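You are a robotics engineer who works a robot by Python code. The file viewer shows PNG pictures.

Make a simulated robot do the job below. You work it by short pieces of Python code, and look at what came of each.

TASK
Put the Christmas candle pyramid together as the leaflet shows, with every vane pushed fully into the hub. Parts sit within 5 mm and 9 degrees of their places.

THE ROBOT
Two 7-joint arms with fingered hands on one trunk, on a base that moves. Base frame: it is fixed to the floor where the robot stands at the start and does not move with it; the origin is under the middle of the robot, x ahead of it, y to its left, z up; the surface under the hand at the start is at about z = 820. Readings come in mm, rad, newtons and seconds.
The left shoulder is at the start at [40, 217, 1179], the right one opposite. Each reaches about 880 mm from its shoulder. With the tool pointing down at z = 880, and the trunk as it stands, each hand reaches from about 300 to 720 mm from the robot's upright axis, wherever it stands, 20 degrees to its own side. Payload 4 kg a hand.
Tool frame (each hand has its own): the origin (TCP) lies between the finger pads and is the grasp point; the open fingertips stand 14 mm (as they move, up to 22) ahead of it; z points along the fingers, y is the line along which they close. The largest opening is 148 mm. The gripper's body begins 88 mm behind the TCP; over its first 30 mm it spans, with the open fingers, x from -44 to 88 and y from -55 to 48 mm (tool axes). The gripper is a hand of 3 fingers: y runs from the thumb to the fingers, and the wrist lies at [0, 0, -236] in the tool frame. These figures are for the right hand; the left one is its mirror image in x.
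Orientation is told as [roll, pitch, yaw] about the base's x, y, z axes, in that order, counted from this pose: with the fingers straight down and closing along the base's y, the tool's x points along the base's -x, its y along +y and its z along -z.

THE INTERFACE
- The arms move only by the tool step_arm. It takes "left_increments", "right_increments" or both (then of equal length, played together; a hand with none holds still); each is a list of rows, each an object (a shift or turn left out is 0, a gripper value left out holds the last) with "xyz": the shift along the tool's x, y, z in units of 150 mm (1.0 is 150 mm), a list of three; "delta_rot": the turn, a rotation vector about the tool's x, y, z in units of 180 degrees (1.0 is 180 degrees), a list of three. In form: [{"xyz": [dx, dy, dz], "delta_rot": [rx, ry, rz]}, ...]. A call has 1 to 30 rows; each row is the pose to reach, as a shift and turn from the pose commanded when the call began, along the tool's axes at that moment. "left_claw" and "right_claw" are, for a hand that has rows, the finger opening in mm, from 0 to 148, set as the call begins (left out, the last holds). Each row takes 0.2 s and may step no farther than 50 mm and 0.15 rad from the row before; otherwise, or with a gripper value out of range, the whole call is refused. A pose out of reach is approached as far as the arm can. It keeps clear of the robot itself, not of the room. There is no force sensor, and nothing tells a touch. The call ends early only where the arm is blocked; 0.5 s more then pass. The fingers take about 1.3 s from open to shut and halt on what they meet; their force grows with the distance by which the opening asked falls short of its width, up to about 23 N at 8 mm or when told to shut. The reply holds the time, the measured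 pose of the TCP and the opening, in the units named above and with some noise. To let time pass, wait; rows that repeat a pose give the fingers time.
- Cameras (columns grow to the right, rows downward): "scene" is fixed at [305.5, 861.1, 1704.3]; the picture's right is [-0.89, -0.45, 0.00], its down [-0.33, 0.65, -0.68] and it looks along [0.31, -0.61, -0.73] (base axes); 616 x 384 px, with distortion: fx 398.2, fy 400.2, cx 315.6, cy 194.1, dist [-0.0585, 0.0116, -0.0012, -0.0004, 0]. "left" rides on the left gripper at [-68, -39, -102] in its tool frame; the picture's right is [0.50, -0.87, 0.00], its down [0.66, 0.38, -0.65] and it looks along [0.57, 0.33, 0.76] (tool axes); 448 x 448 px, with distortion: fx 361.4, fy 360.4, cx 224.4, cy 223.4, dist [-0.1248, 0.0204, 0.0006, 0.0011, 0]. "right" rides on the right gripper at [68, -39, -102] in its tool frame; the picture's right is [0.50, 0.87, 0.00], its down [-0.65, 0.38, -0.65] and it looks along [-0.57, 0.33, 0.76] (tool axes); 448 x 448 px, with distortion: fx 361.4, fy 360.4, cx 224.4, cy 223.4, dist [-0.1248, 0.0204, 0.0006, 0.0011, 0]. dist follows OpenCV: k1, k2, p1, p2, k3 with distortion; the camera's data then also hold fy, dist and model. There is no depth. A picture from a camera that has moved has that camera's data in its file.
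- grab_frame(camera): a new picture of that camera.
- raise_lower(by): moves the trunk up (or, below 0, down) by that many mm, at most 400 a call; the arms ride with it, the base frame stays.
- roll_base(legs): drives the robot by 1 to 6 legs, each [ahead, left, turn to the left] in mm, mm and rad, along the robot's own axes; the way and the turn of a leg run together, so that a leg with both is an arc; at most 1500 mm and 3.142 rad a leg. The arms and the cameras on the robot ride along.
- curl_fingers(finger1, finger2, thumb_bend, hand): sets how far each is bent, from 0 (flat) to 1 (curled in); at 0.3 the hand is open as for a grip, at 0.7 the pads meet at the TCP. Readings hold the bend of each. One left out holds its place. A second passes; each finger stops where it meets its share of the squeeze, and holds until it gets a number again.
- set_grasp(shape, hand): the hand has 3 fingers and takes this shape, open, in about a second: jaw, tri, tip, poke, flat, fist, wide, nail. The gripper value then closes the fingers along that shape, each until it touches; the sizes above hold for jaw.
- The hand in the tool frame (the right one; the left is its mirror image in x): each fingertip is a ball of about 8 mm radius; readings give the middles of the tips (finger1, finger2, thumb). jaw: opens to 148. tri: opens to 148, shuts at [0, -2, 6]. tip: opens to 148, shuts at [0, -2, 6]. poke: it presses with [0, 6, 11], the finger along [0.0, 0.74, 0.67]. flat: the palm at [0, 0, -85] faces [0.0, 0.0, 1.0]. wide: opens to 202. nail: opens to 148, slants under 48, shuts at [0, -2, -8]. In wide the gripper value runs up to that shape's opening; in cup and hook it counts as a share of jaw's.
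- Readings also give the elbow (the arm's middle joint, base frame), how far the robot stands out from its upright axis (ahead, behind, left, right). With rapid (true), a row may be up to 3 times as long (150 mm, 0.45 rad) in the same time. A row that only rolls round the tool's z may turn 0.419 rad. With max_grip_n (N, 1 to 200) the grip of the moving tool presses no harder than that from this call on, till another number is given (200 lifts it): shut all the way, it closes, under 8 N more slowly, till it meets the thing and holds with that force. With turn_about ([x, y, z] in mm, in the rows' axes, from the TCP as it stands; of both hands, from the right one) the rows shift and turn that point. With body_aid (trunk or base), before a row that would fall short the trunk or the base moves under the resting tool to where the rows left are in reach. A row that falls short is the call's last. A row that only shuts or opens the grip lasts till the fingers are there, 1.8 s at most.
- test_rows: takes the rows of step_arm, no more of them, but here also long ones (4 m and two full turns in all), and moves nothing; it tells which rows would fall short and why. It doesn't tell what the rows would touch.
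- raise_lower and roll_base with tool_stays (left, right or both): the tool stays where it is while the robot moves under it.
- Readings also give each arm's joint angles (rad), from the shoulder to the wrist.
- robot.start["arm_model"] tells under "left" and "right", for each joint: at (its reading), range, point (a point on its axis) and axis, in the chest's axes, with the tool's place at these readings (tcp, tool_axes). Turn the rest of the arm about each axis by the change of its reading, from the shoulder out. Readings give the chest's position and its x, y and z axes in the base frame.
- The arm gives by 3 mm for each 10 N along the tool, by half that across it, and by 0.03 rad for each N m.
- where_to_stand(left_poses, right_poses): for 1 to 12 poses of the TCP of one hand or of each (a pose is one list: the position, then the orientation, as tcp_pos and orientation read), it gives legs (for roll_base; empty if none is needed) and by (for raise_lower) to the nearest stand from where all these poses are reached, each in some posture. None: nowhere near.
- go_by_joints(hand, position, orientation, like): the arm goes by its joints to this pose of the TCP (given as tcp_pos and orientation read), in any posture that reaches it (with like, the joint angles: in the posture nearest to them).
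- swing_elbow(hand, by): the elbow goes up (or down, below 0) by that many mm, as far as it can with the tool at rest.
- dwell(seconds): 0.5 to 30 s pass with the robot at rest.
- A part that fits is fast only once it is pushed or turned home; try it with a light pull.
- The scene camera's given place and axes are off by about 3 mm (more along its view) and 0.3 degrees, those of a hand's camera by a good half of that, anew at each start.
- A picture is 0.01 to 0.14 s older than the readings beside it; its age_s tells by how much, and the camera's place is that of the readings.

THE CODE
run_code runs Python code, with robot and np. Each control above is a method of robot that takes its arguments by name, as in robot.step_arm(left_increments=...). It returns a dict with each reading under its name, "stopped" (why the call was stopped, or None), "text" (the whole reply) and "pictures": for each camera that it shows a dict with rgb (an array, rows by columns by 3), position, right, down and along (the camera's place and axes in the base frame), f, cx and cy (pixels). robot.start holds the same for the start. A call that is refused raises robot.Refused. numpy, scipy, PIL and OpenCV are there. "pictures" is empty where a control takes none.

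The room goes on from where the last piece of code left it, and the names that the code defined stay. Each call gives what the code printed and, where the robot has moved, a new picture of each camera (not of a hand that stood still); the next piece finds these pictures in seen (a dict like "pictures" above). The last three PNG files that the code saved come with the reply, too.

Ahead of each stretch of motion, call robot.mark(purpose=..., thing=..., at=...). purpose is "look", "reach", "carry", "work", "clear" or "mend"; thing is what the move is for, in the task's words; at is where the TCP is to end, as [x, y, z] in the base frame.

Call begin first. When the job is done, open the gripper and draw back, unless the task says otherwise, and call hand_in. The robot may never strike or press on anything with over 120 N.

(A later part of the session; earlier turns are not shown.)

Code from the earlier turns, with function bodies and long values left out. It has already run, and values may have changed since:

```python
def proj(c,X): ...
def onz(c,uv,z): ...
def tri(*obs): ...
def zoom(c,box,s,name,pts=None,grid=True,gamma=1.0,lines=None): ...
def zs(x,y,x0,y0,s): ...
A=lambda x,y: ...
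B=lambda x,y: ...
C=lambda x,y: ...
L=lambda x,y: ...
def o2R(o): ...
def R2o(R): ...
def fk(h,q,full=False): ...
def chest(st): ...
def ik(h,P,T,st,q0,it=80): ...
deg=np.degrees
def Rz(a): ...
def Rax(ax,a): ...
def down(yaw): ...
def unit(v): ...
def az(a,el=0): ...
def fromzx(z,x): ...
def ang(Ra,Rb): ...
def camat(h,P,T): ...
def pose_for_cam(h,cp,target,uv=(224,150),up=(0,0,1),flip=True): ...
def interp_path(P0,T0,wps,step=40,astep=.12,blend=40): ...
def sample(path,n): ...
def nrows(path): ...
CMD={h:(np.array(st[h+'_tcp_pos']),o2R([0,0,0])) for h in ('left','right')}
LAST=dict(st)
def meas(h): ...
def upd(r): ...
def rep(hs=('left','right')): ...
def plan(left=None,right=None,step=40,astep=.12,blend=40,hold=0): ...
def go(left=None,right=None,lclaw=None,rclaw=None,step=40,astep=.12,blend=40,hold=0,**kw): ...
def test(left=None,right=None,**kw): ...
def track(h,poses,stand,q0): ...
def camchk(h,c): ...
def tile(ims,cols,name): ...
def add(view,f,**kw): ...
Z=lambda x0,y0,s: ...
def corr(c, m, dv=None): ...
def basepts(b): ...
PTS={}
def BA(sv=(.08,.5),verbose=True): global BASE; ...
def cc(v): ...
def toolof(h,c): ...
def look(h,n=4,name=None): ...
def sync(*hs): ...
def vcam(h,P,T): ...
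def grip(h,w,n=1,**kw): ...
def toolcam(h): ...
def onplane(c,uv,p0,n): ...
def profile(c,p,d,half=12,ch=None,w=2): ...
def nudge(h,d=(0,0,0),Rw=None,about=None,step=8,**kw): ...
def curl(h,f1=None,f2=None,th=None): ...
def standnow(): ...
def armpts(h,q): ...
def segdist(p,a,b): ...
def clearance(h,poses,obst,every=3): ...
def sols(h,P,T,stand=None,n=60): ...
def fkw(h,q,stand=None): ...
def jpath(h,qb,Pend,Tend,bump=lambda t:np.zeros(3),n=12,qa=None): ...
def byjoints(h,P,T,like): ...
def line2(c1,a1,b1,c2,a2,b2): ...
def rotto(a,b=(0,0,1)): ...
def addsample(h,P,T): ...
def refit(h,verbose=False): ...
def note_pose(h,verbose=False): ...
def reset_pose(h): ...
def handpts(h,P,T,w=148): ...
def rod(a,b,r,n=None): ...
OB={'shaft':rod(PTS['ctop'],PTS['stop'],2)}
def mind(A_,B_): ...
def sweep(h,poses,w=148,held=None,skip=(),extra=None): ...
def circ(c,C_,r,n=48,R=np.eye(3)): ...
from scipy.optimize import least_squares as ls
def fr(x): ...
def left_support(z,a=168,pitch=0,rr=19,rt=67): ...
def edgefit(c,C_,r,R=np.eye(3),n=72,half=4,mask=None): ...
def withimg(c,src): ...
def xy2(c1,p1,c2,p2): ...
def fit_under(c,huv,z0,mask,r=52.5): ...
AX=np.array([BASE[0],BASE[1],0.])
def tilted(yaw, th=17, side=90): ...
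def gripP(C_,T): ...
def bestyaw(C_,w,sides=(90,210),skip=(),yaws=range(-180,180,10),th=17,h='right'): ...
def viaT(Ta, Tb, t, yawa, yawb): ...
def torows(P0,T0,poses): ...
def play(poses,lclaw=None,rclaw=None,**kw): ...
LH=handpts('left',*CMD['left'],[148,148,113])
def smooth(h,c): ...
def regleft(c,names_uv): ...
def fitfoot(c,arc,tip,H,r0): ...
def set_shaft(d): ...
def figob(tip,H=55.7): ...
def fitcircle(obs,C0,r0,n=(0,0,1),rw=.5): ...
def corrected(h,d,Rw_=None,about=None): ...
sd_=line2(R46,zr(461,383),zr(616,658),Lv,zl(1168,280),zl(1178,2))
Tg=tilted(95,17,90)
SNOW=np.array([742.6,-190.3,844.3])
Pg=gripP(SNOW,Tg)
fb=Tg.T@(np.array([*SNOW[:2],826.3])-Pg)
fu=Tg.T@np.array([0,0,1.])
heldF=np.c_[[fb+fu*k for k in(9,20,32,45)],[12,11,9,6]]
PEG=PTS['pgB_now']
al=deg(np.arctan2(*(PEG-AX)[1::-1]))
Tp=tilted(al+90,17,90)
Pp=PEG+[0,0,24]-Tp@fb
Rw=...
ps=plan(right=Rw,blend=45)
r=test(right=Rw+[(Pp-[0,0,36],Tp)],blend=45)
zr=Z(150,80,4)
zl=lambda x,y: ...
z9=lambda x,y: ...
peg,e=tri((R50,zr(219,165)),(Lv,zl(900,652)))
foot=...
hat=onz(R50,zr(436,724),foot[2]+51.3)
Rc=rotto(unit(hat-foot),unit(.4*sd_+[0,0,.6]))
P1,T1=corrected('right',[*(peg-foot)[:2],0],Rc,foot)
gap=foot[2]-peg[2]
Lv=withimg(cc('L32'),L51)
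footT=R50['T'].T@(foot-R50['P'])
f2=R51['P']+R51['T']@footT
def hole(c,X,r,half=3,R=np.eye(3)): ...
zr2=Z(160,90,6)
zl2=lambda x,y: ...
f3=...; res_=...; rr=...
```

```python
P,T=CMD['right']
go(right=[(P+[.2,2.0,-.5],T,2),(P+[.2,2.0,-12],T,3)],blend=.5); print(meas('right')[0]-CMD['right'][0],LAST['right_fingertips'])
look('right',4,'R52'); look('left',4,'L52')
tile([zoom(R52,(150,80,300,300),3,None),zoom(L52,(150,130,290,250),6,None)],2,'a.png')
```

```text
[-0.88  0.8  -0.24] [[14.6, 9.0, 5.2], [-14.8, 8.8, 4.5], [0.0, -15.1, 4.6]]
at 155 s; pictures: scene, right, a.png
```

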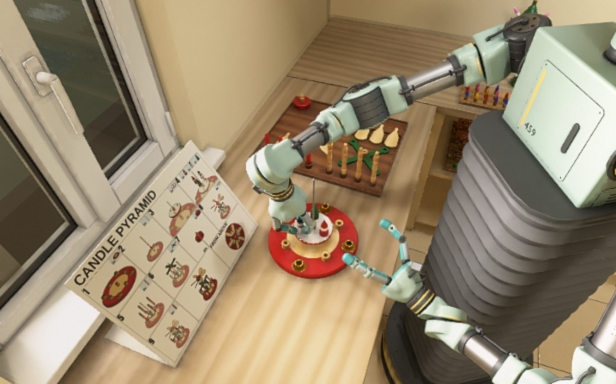

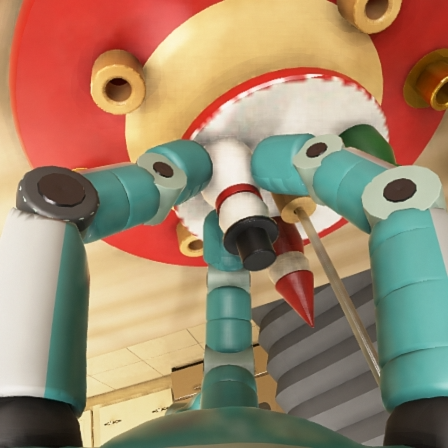

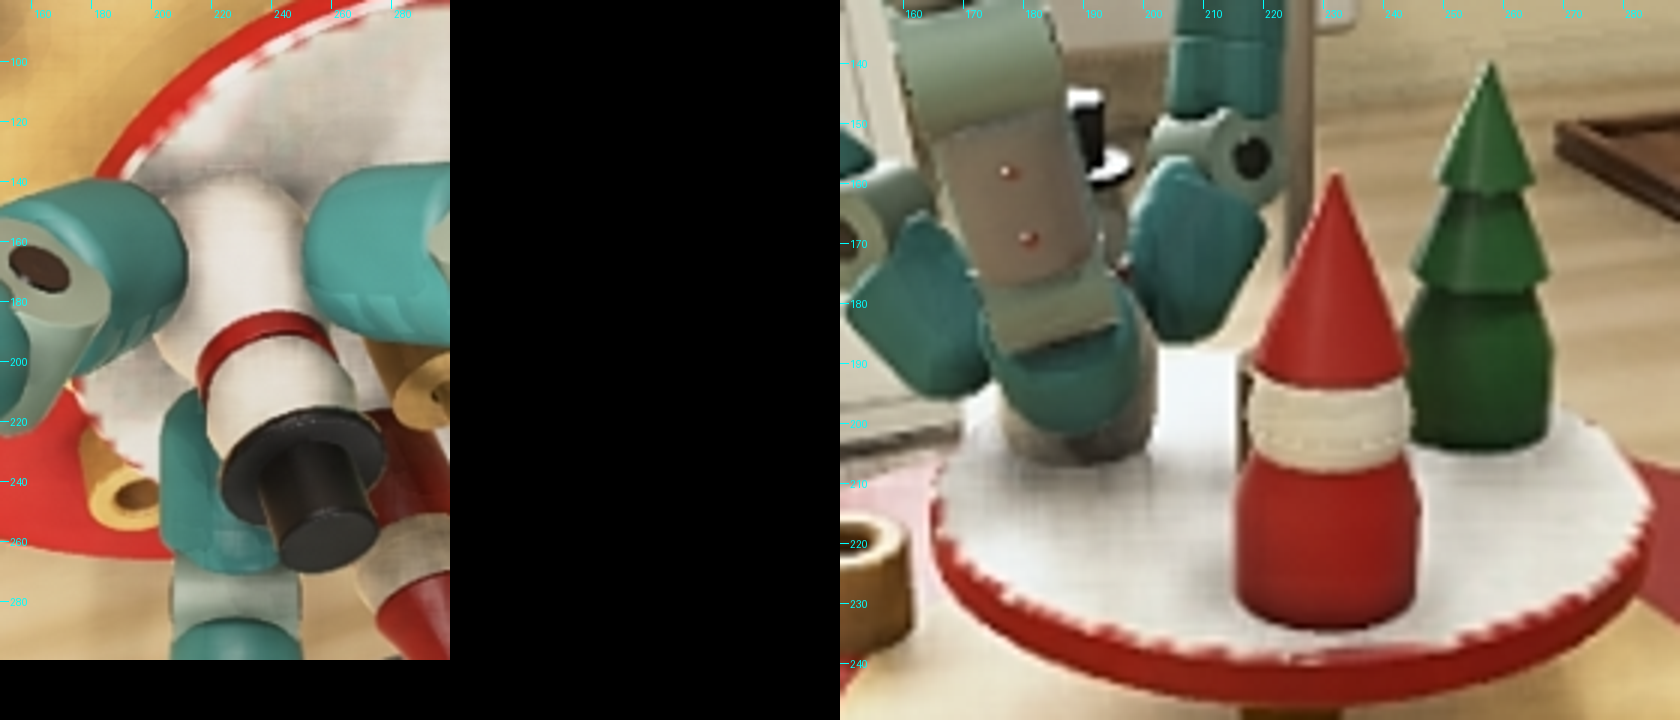

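```python
nudge('right',[0,0,-1.2],step=2)
robot.mark(purpose='clear',thing='snowman figure',at=(CMD['right'][0]+[20,20,85]).tolist())
grip('right',36)
P,T=CMD['right']
OB['snow']=figob(np.array([627,316.5,929]),51)
PO=PTS['post4'].copy(); Tg=down(95); Pg=np.array([PO[0],PO[1],940.])
Rw=[(P+az(al)*2+[0,0,48],T,15),(P+az(al)*30+[0,0,90],T,25),([712,260,1020],viaT(T,Tg,.5,142,95)),(Pg+[0,10,75],Tg),(Pg+[0,0,42],Tg,15)]
ps=plan(right=Rw,blend=25); sweep('right',ps['right'][3:],36,extra={'left':LH,'shaft_flop':rod(AX+[0,0,870],AX+az(al)*12+[0,0,1052],2)}); r=test(right=Rw,blend=25)
if 'every row' in r['text']:
    robot.mark(purpose='reach',thing='first post',at=Pg.tolist())
    play(ps); rep(['right']); note_pose('right',True)
    look('right',6,'R53'); look('left',4,'L53')
    tile([zoom(R53,(130,20,400,260),3,None,pts=[proj(R53,[*PO[:2],z]) for z in(826,838,925,943,955)]),zoom(L53,(150,110,300,260),5,None)],2,'a.png')
```

```text
right width 36.7 [[21.8, 13.1, 6.1], [-22.1, 12.7, 6.6], [1.0, -25.7, 5.8]] [0.61, 0.61, 0.6] t 157.2
closest [('snow', (np.float64(18.6), 0)), ('post4', (np.float64(19.0), 14)), ('shaft_flop', (np.float64(20.1), 0)), ('shaft', (np.float64(27.6), 0)), ('post3', (np.float64(31.3), 14))] of 15
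18 rows: every row is in reach
right fingertips at the last pose, as now bent (base frame): [[667.0, 18.0, 975.0], [663.0, 61.0, 975.0], [703.0, 43.0, 975.0]]
right tcp [676.   40.4 980.9] err [-2.03 -0.42 -1.1 ] rot err [-0.01  0.06  0.11] w 36.6 q [0.998, 1.152, -1.087, 1.901, 1.976, -1.946, -1.244]
t 162.0 base [101.3, 77.9, 0.662] chest [104.8, 80.6, 1299.6]
right cam-cmd [-0.97 -1.04 -0.1 ] [0.06 0.04 0.28] read-cmd [-2.03 -0.42 -1.1 ]
at 162 s; pictures: scene, right, a.png
```

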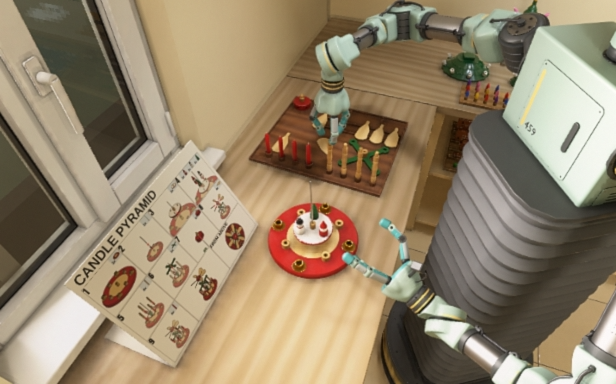

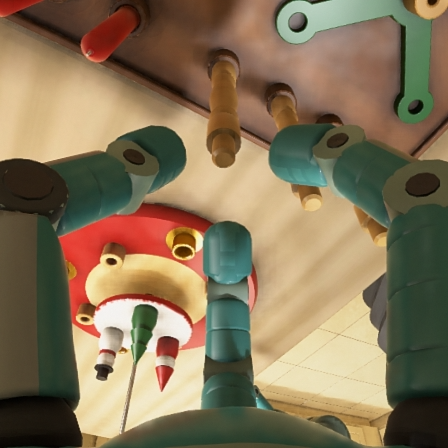

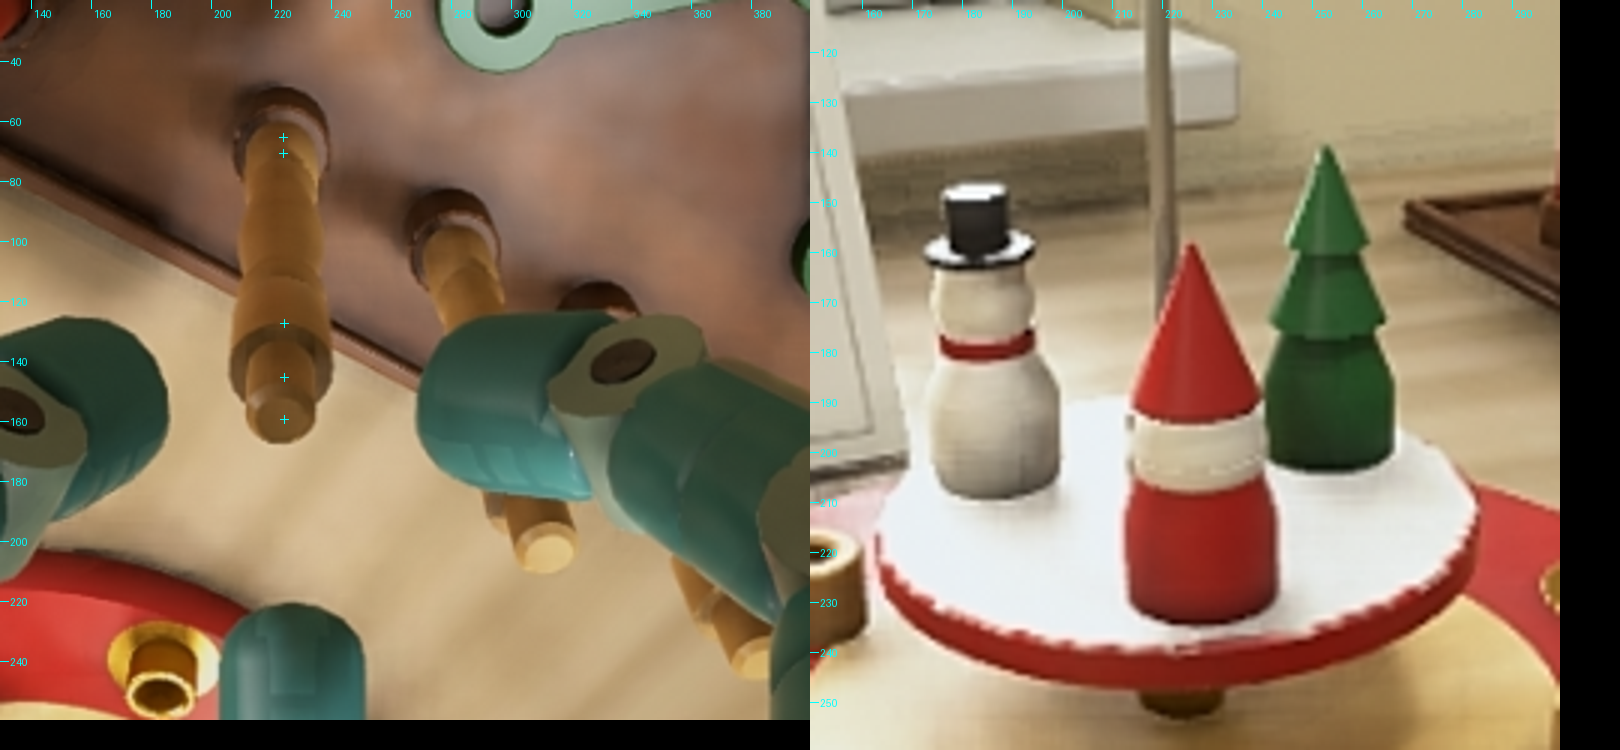

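```python
zr=Z(130,20,3)
print([onz(R53,zr(*p),955) for p in[(281,420),(547,549),(755,658)]])
Pg=np.array([678.4,40.8,940.])
go(right=[(Pg,Tg,12)]); note_pose('right',True)
grip('right',0,max_grip_n=10)
look('right',3,'R54')
zl=lambda x,y:zs(x-810,y,150,110,5); Lv=withimg(cc('L32'),L53)
for k,p,z in(('snow',(975,190),929),('santa',(1191,243),933),('tree',(1327,145),933)): print(k,onz(Lv,zl(*p),z))
OB['shaft']=rod(AX+[0,0,870],AX+[0,0,1052],2); OB['shaft'][:,3]=np.linspace(3,14,len(OB['shaft']))
del OB['post4']
heldP=np.c_[np.zeros((22,2)),np.linspace(-10,108,22),np.full(22,7.5)]
SK=PTS['ps_c']; Tp=down(95); Pp=SK+[0,0,114+22]
Rw=[(Pg+[0,0,35],Tg,12),([700,110,1010],Tg),([722,300,1010],Tp),(Pp+[10,8,20],Tp,30),(Pp,Tp,12)]
ps=plan(right=Rw,blend=35); sweep('right',ps['right'],15,heldP,extra={'left':LH}); r=test(right=Rw,blend=35)
zoom(R54,(130,40,330,280),3,'a.png')
```

```text
[array([678.41,  41.23, 955.  ]), array([631.85,  36.34, 955.  ]), array([585.65,  32.46, 955.  ])]
right cam-cmd [-0.37  0.88 -0.17] [-0.05  0.11  0.04] read-cmd [-0.1  0.3  0. ]
right width 13.9 [[11.4, 5.7, 5.3], [-11.4, 6.8, 5.1], [0.3, -14.5, 5.1]] [0.68, 0.67, 0.66] t 165.1
snow [624.6 320.7 929. ]
santa [571.05 299.86 933.  ]
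tree [621.38 259.87 933.  ]
closest [('shaft', (np.float64(8.8), 15)), ('ps_c', (np.float64(18.0), 15)), ('disc', (np.float64(20.8), 15)), ('post3', (np.float64(23.9), 0)), ('snow', (np.float64(26.4), 15))] of 16
16 rows: every row is in reach
right fingertips at the last pose, as now bent (base frame): [[648.0, 341.0, 983.0], [645.0, 364.0, 983.0], [667.0, 354.0, 983.0]]
at 165 s; pictures: scene, right, a.png
```

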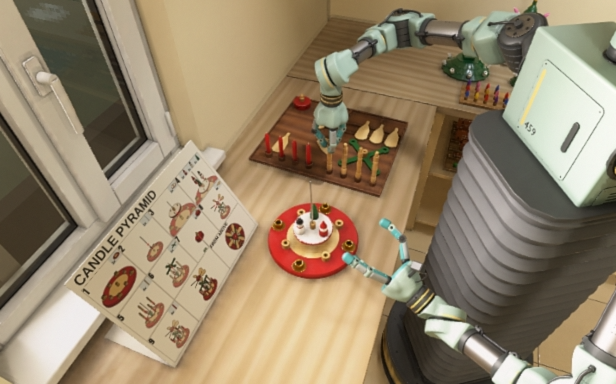

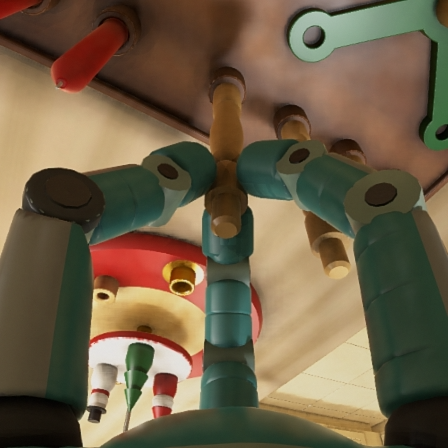

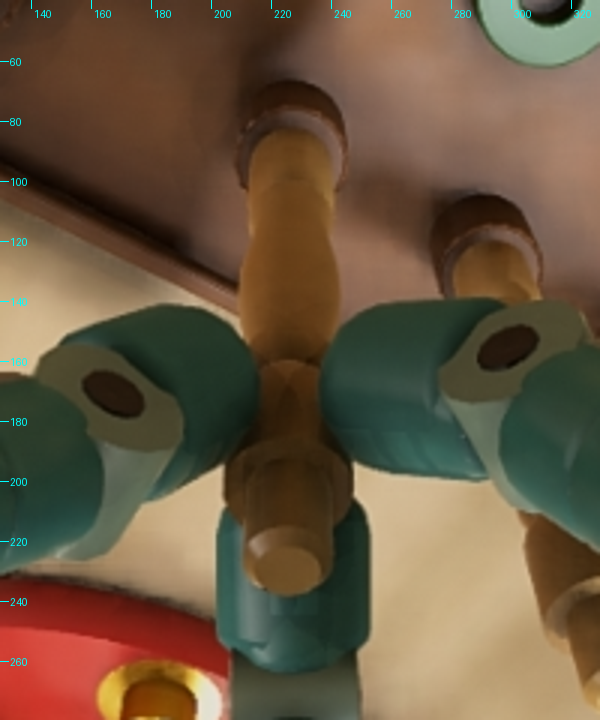

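```python
robot.mark(purpose='carry',thing='first post',at=(Pp-[0,0,35]).tolist())
play(ps); rep(['right']); note_pose('right',True)
look('right',6,'R55'); look('left',6,'L55'); Lv=withimg(cc('L32'),L55)
tile([zoom(R55,(190,50,270,245),5,None,pts=[proj(R55,SK)]),zoom(Lv,(105,20,195,245),4,None,pts=[proj(Lv,SK+[0,0,k]) for k in(0,22,136)]),zoom(Lv,(125,165,175,240),12,None)],3,'a.png')
```

```text
right tcp [651.4 352.3 991. ] err [-2.29 -0.28  2.01] rot err [-0.12  0.05  0.11] w 14.3 q [1.276, 0.316, -1.216, 1.183, 1.92, -2.091, -1.063]
t 169.5 base [101.3, 77.9, 0.662] chest [105.3, 83.1, 1298.3]
right cam-cmd [-1.96 -0.49  2.53] [-0.04  0.09  0.16] read-cmd [-2.29 -0.28  2.01]
at 170 s; pictures: scene, right, a.png
```

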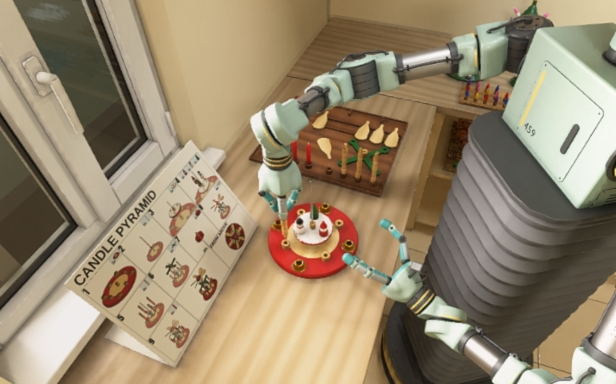

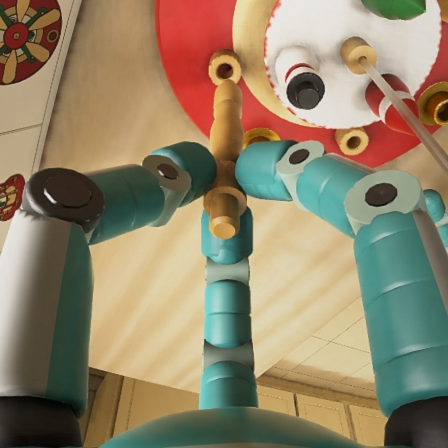

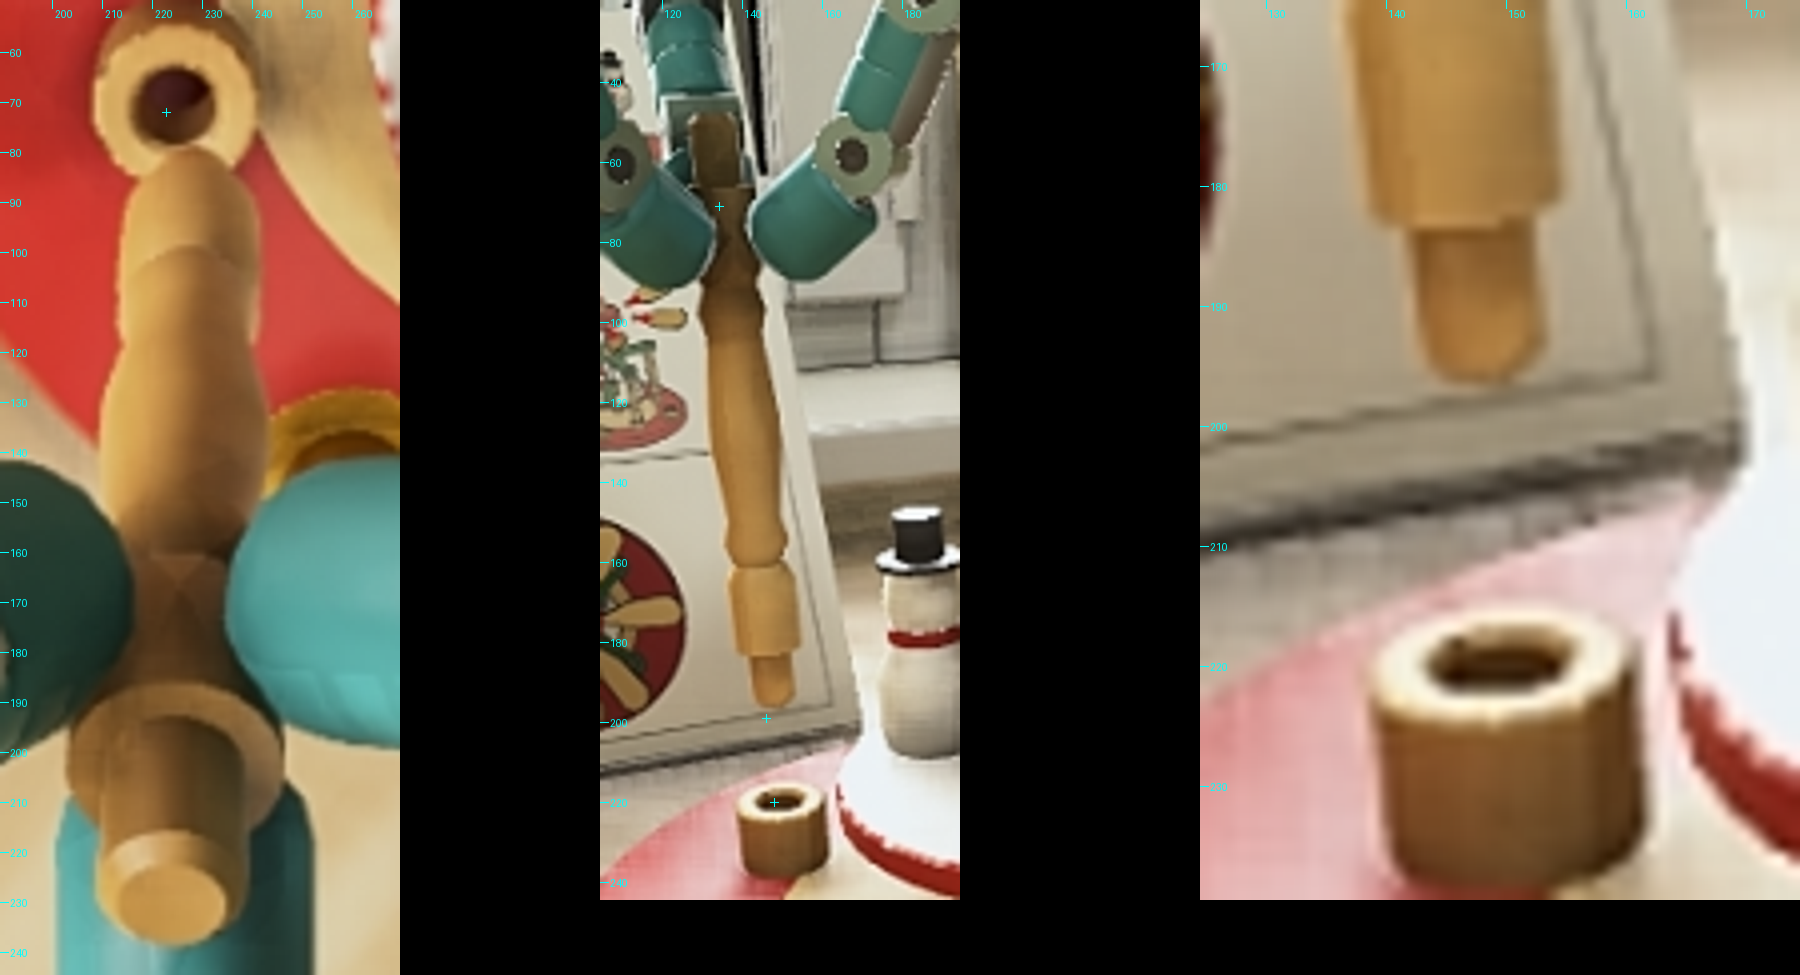

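```python
zr=Z(190,50,5); zl=lambda x,y:zs(x-1200,y,125,165,12); zm=lambda x,y:zs(x-600,y,105,20,4)
sk,e=tri((R55,zr(175,103)),(Lv,zl(1499,660))); print('socket',sk,e)
top,e=tri((R55,zr(172,903)),(Lv,zm(714,113))); print('top',top,e)
tip,e=tri((R55,(226.3,85.5)),(Lv,zl(1485,366))); print('tip',tip,e,tip-sk,np.linalg.norm(top-tip))
d=line2(R55,(226.3,85.5),zr(172,903),Lv,zl(1485,366),zm(714,113)); print('lean',d*57)
P1,T1=corrected('right',[*(sk-tip)[:2],0],rotto(d),tip); gap=tip[2]-sk[2]
go(right=[(P1+[0,0,-10],T1,7),(P1+[0,0,-gap+2.5],T1,5)],blend=2); print(meas('right')[0]-CMD['right'][0])
look('right',6,'R56'); look('left',6,'L56'); Lv=withimg(cc('L32'),L56); print(R56['P']-CMD['right'][0])
tile([zoom(R56,(200,58,255,118),12,None),zoom(Lv,(125,185,175,245),12,None)],2,'a.png')
```

```text
socket [653.63 351.11 853.33] [[-0.3, 0.3], [0.3, 0.0]]
top [ 652.57  353.1  1007.76] [[1.5, -2.5], [-1.0, -0.7]]
tip [652.09 350.75 879.59] [[0.5, -0.6], [-0.5, -0.1]] [-1.54 -0.37 26.27] 128.1841956231355
lean [ 0.39  0.9  56.99]
[-1.85 -0.66  1.36]
[-0.56  0.5   1.77]
at 171 s; pictures: scene, right, a.png
```

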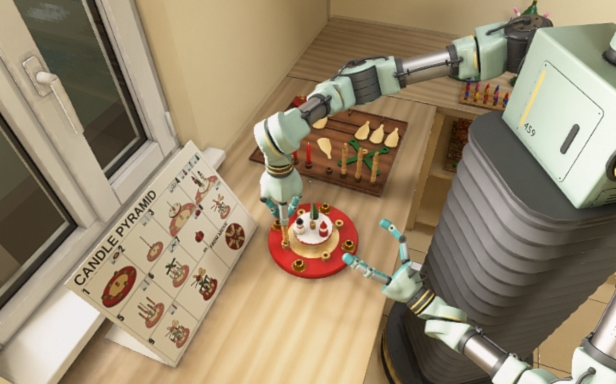

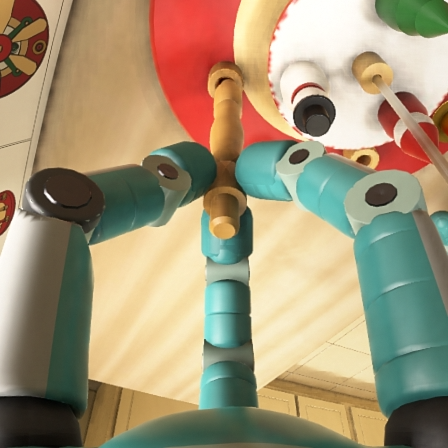

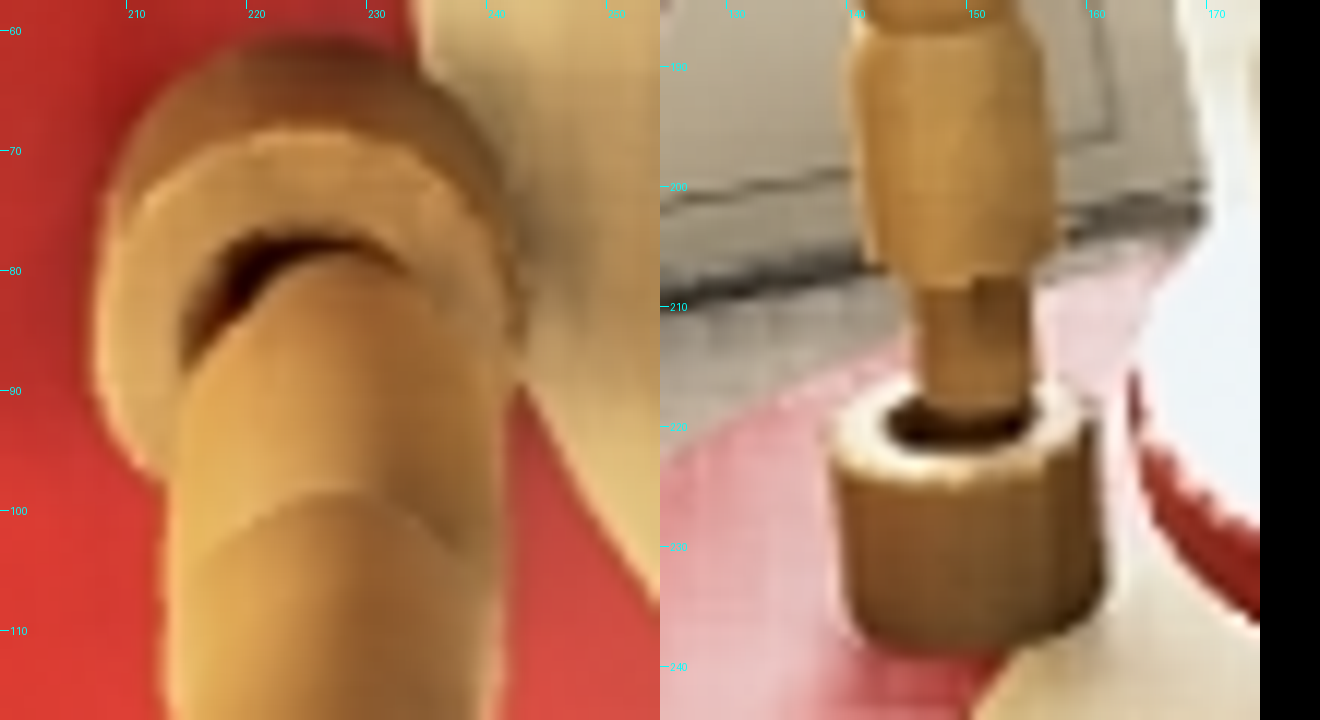

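```python
P,T=CMD['right']
go(right=[(P+[.8,1.3,-.7],T,2),(P+[.8,1.3,-15.5],T,3.5)],blend=.5); print(meas('right')[0]-CMD['right'][0],LAST['right_fingertips'])
look('right',4,'R57'); look('left',4,'L57')
tile([zoom(R57,(190,55,270,245),4,None),zoom(L57,(125,185,175,245),12,None)],2,'a.png')
```

```text
[-0.75 -0.16  0.96] [[11.4, 5.7, 5.3], [-12.2, 6.3, 4.5], [0.3, -14.5, 5.1]]
at 173 s; pictures: scene, right, a.png
```

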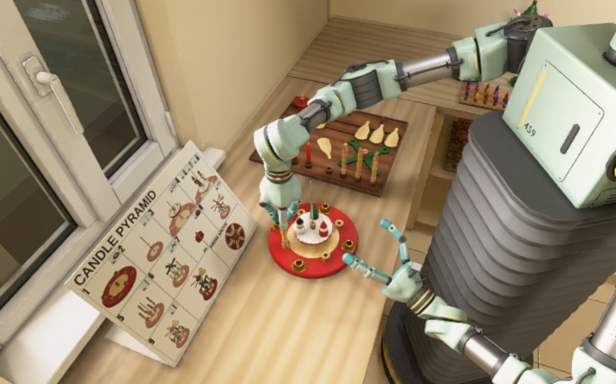

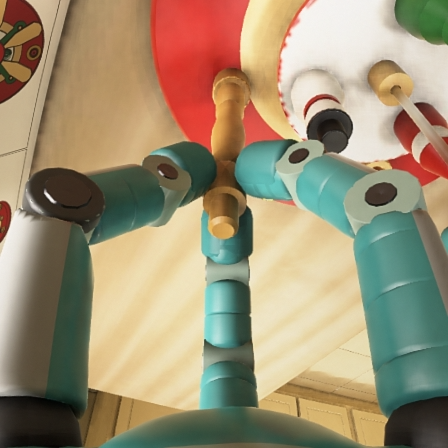

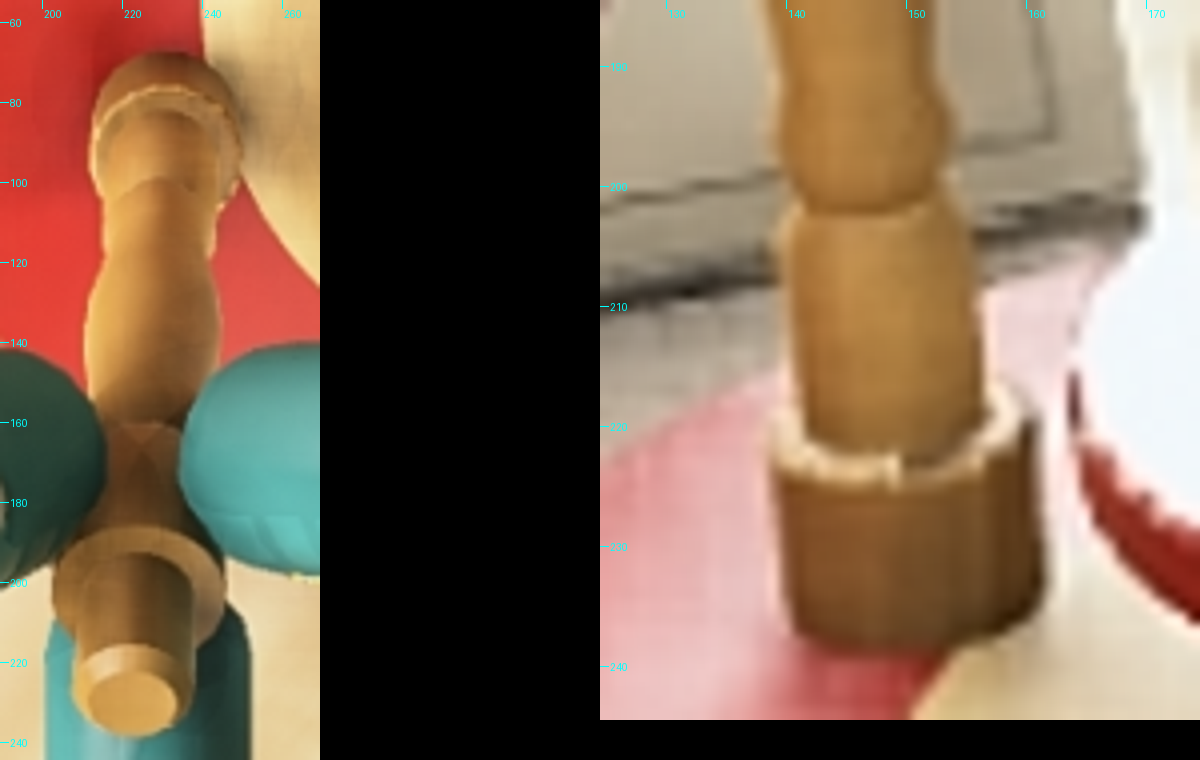

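```python
tipT=R55['T'].T@(tip-R55['P']); print('tip in tool',tipT)
def postob(p,top): return rod([p[0],p[1],top-120],[p[0],p[1],top-5],8)
def release_and_fetch(nxt,PO,via,name,yaw_from,w=34):
    robot.mark(purpose='clear',thing='post',at=(CMD['right'][0]+[0,0,50]).tolist())
    grip('right',w)
    P,T=CMD['right']; Tg=down(95); Pg=np.array([PO[0],PO[1],940.])
    Rw=[(P+[0,0,50],T,15)]+[(v,viaT(T,Tg,(i+1)/(len(via)+1),yaw_from,95)) for i,v in enumerate(via)]+[(Pg+[0,8,70],Tg),(Pg+[0,0,32],Tg,15)]
    ps=plan(right=Rw,blend=22); sweep('right',ps['right'],w,extra={'left':LH}); r=test(right=Rw,blend=22)
    if 'every row' not in r['text']: return
    robot.mark(purpose='reach',thing=nxt,at=Pg.tolist())
    play(ps); note_pose('right',True); c=look('right',4,name)
    uv=hole(c,[*PO[:2],955],4.2,4); X=onz(c,uv,955); print('post top',X,'pred',PO)
    return c,X
OB['pc']=postob(PTS['ps_c'],969)
out=release_and_fetch('second post',PTS['post3'],[[715,310,1020],[700,150,1020]],'R58',95)
look('left',4,'L58'); Lv=withimg(cc('L32'),L58)
tile([zoom(R58,(150,40,330,240),4,None,pts=[proj(R58,out[1])]),zoom(Lv,(105,60,245,250),4,None,pts=[proj(Lv,PTS['ps_c']+[0,0,k]) for k in(0,116)])],2,'a.png')
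```

```text
tip in tool [  1.3   -0.41 111.93]
right width 34.5 [[21.7, 12.0, 6.2], [-21.1, 11.8, 6.2], [0.1, -25.2, 5.5]] [0.61, 0.61, 0.6] t 174.1
closest [('shaft', (np.float64(5.3), 2)), ('pc', (np.float64(7.7), 1)), ('post3', (np.float64(12.2), 15)), ('snow', (np.float64(20.2), 0)), ('post2', (np.float64(27.1), 15))] of 16
16 rows: every row is in reach
right fingertips at the last pose, as now bent (base frame): [[621.0, 14.0, 965.0], [617.0, 56.0, 965.0], [656.0, 39.0, 966.0]]
right cam-cmd [-0.92 -0.74 -0.05] [0.04 0.13 0.15] read-cmd [-1.17 -1.    0.9 ]
post top [630.81  36.63 955.  ] pred [631.37  36.5  954.84]
at 179 s; pictures: scene, right, a.png
```

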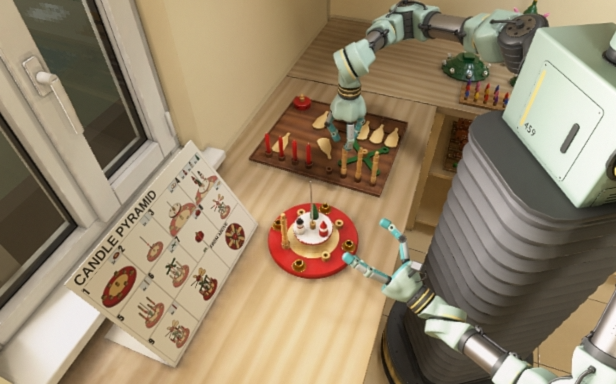

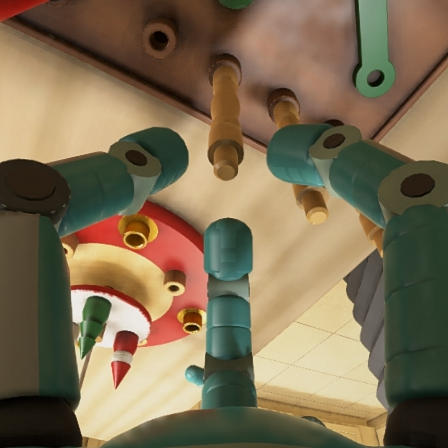

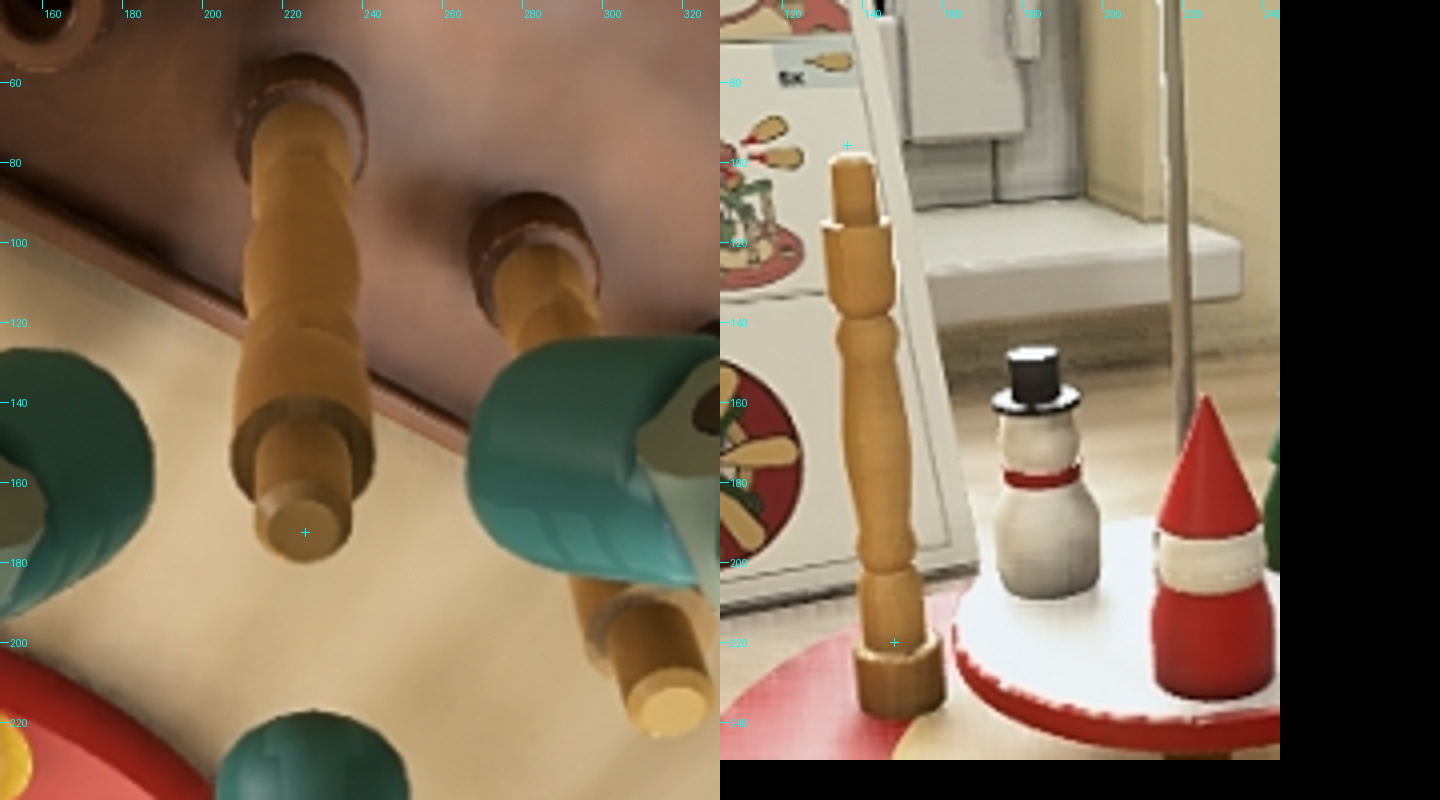

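```python
def grip_and_carry(X,obname,SK,yaw,via,thing,nm):
    Pg=np.array([X[0],X[1],940.]); Tg=down(95)
    go(right=[(Pg,Tg,12)]); note_pose('right')
    grip('right',0,max_grip_n=10); OB.pop(obname,None)
    Tp=down(yaw); Pp=SK+[0,0,21]-Tp@np.array([.6,-.2,112])
    Rw=[(Pg+[0,0,35],Tg,12)]+[(v,viaT(Tg,Tp,(i+1)/len(via),95,yaw)) for i,v in enumerate(via)]+[(Pp+unit([*(SK-AX)[:2],0])*10+[0,0,20],Tp,30),(Pp,Tp,10)]
    ps=plan(right=Rw,blend=35); sweep('right',ps['right'],15,heldP,extra={'left':LH}); r=test(right=Rw,blend=35)
    if 'every row' not in r['text'] or not 11<LAST['right_width']<18: return
    robot.mark(purpose='carry',thing=thing,at=(Pp-[0,0,35]).tolist())
    play(ps); rep(['right']); note_pose('right',True)
    c=look('right',6,'R'+nm); l=withimg(cc('L32'),look('left',6,'L'+nm)); u=proj(l,SK)
    tile([zoom(c,(190,50,270,245),5,None,pts=[proj(c,SK)]),zoom(l,(u[0]-45,0,u[0]+45,u[1]+20),3,None,pts=[proj(l,SK+[0,0,k]) for k in(0,21,149)]),zoom(l,(u[0]-25,u[1]-55,u[0]+25,u[1]+20),12,None)],3,'a.png')
    print('left boxes',int(u[0]-45),(int(u[0]-25),int(u[1]-55)))
    return c,l
SK=PTS['ps_b']; Rv,Lv=grip_and_carry(out[1],'post3',SK,95,[[650,110,1008]],'second post','59')
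```

```text
right width 11.7 [[11.1, 5.8, 5.1], [-11.1, 6.0, 6.0], [-0.2, -14.1, 6.0]] [0.68, 0.67, 0.66] t 181.6
closest [('shaft', (np.float64(10.5), 12)), ('ps_b', (np.float64(15.0), 12)), ('disc', (np.float64(19.7), 12)), ('post2', (np.float64(23.2), 0)), ('tree', (np.float64(32.6), 12))] of 13
13 rows: every row is in reach
right fingertips at the last pose, as now bent (base frame): [[662.0, 232.0, 979.0], [660.0, 254.0, 979.0], [681.0, 245.0, 979.0]]
right tcp [666.6 244.6 983.4] err [-0.14  1.19 -2.59] rot err [-0.11 -0.01  0.11] w 12.6 q [1.199, 0.62, -1.199, 1.534, 1.976, -2.1, -1.014]
t 185.4 base [101.3, 77.9, 0.662] chest [104.8, 82.8, 1298.3]
right cam-cmd [ 0.58  1.57 -2.43] [0.14 0.   0.21] read-cmd [-0.14  1.19 -2.59]
left boxes 204 (224, 146)
at 185 s; pictures: scene, right, a.png
```

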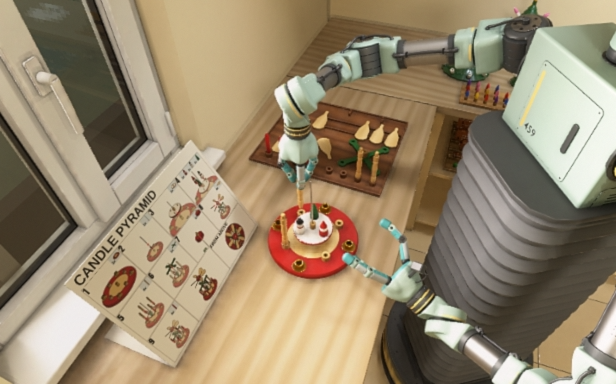

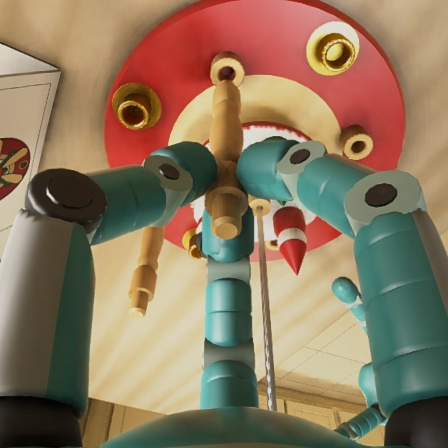

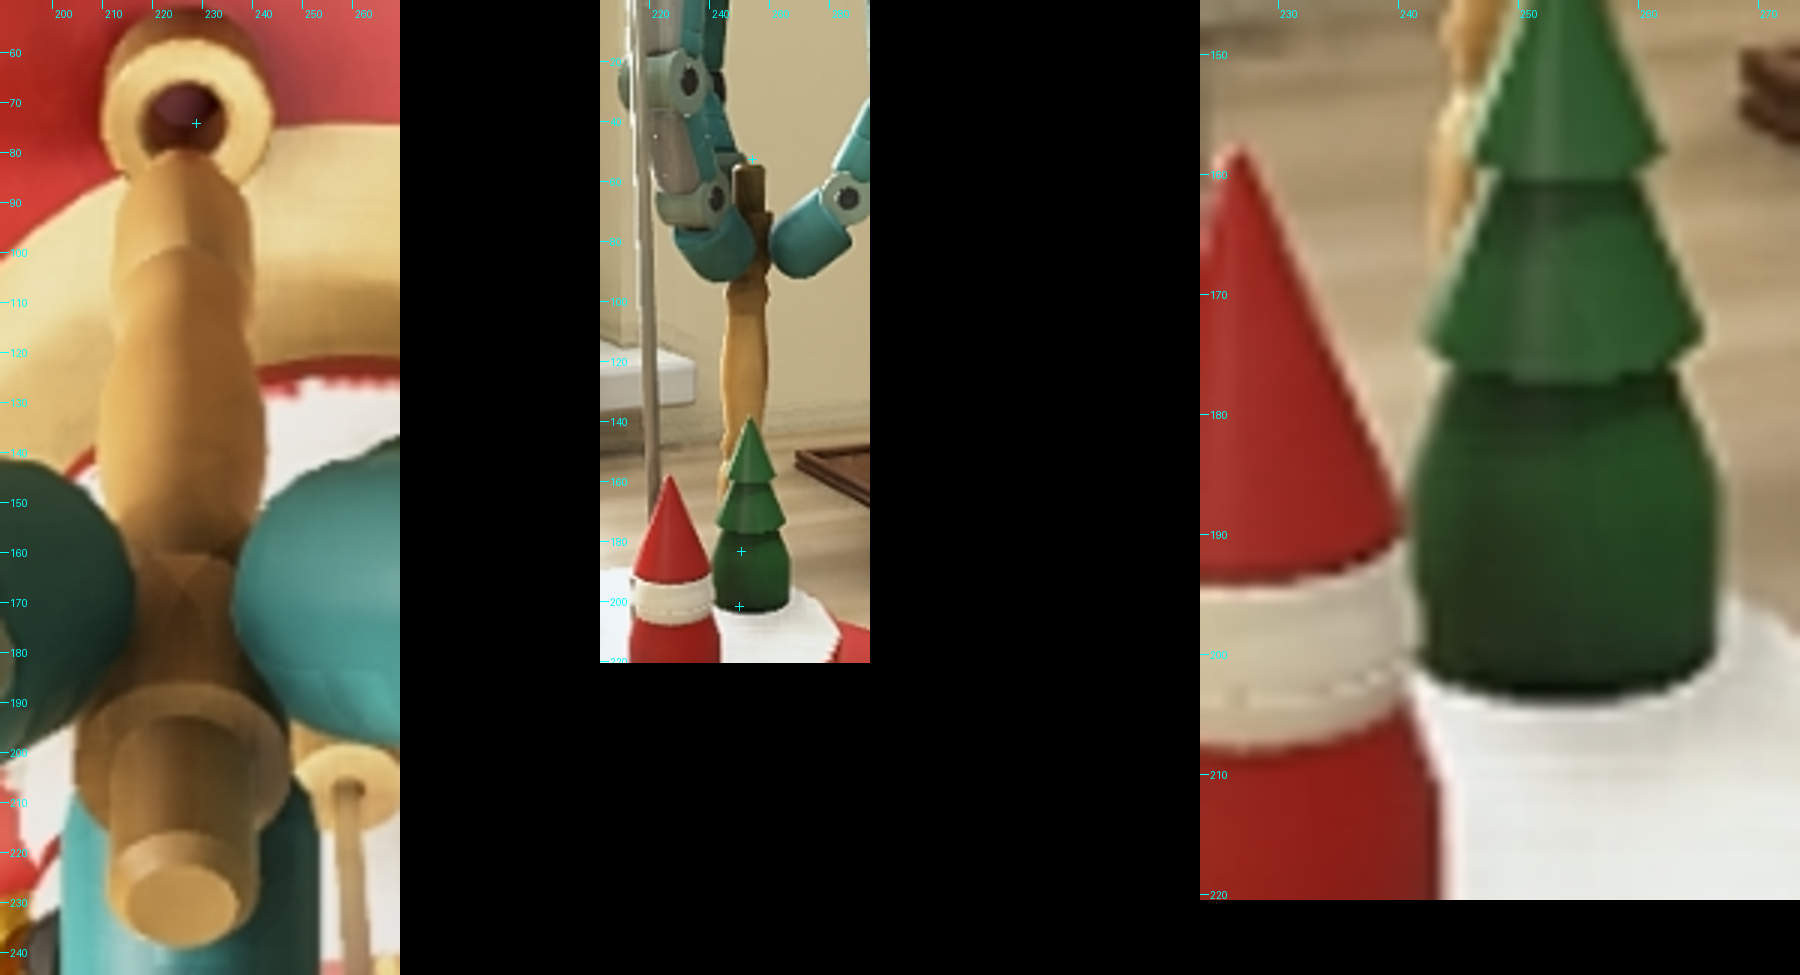

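```python
def post_align(Rv,Lv,sk_uv,tip_uv,top_uv,ltop_uv,nm,SK):
    P,T=Rv['P'],Rv['T']
    tip=onplane(Rv,tip_uv,P+T@[0,0,112],T[:,2]); top=onplane(Rv,top_uv,P+T@[0,0,-16.2],T[:,2])
    ztop=onplane(Lv,ltop_uv,top,az(-17))[2]; gap=ztop-128.2-853.1
    sk=onz(Rv,sk_uv,tip[2]-gap); print('gap',gap,'tip-sk',tip-sk,'lean',unit(top-tip)*57)
    P1,T1=corrected('right',[*(sk-tip)[:2],0],rotto(top-tip),tip)
    go(right=[(P1+[0,0,-8],T1,7),(P1+[0,0,-gap+2.5],T1,5)],blend=2); print(meas('right')[0]-CMD['right'][0])
    c=look('right',6,'R'+nm); l=withimg(Lv,look('left',6,'L'+nm)); u=proj(l,SK); print(c['P']-CMD['right'][0])
    tile([zoom(c,(200,58,255,118),12,None,pts=[tip_uv,proj(c,c['P']+c['T']@(T1.T@(sk-P1+[0,0,gap-2.5])*0+T.T@(tip-P))-[0,0,2.5])]),zoom(l,(u[0]-25,u[1]-35,u[0]+25,u[1]+25),12,None)],2,'a.png')
    return c,l
zr=Z(190,50,5)
Rv,Lv=post_align(Rv,Lv,zr(186,117),(225.7,86.1),zr(180,904),zs(749-600,167,204,0,3),'60',SK)
```

```text
gap 18.438502834671567 tip-sk [-0.64  2.15 18.44] lean [-0.25  0.83 56.99]
[-1.98 -0.99 -0.85]
[ 0.77 -0.66 -0.44]
at 187 s; pictures: scene, right, a.png
```

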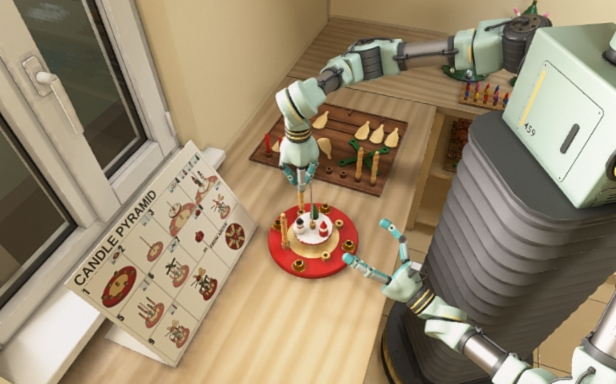

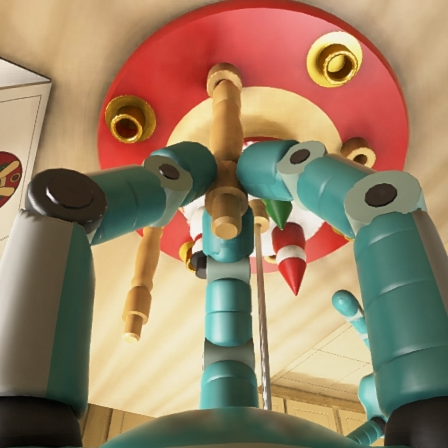

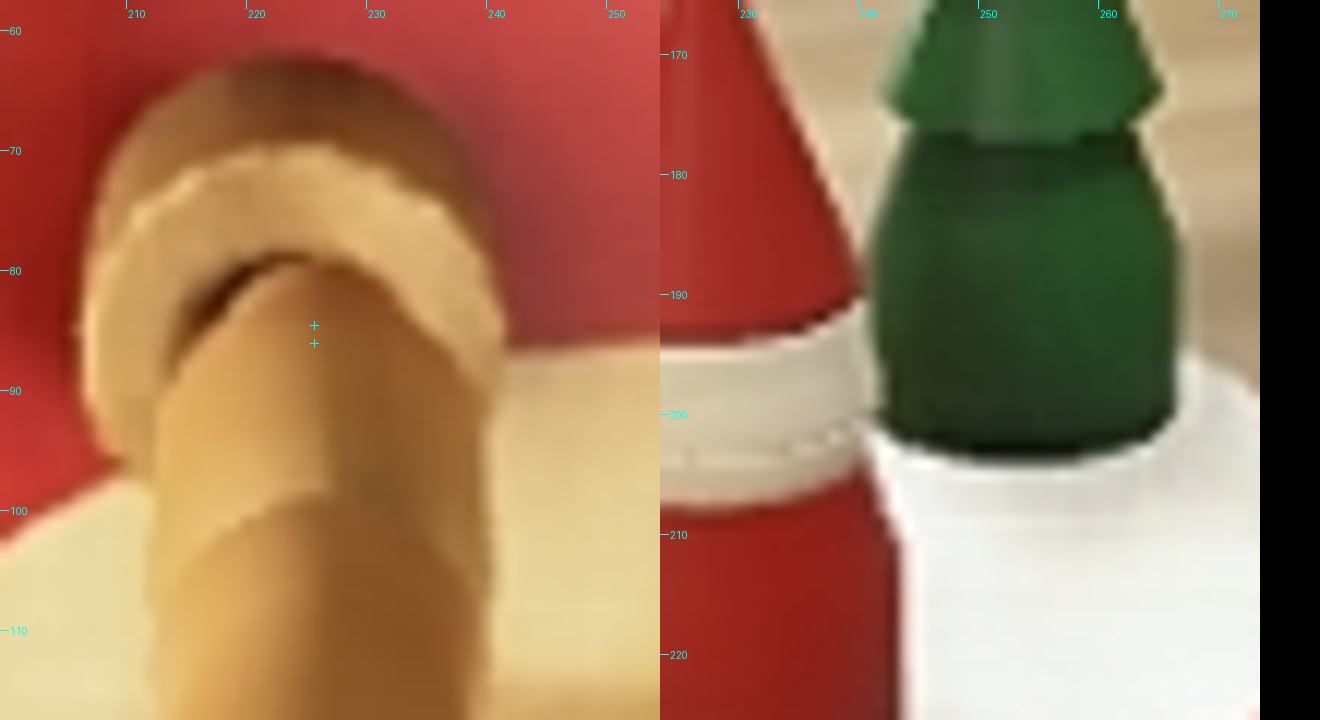

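```python
P,T=CMD['right']
go(right=[(P+[.25,1.1,-.7],T,2),(P+[.25,1.1,-15.5],T,3.5)],blend=.5); print(meas('right')[0]-CMD['right'][0],LAST['right_fingertips'],CMD['right'][0])
look('right',4,'R61'); look('left',4,'L61'); Lv=withimg(Lv,L61)
tile([zoom(R61,(190,55,270,245),4,None),zoom(Lv,(225,65,285,145),9,None,pts=[proj(Lv,SK+[0,0,114])])],2,'a.png')
```

```text
[-0.73 -1.19 -0.85] [[10.3, 5.8, 5.3], [-11.7, 6.2, 6.0], [-0.4, -14.1, 5.3]] [668.13 240.79 954.35]
at 189 s; pictures: scene, right, a.png
```

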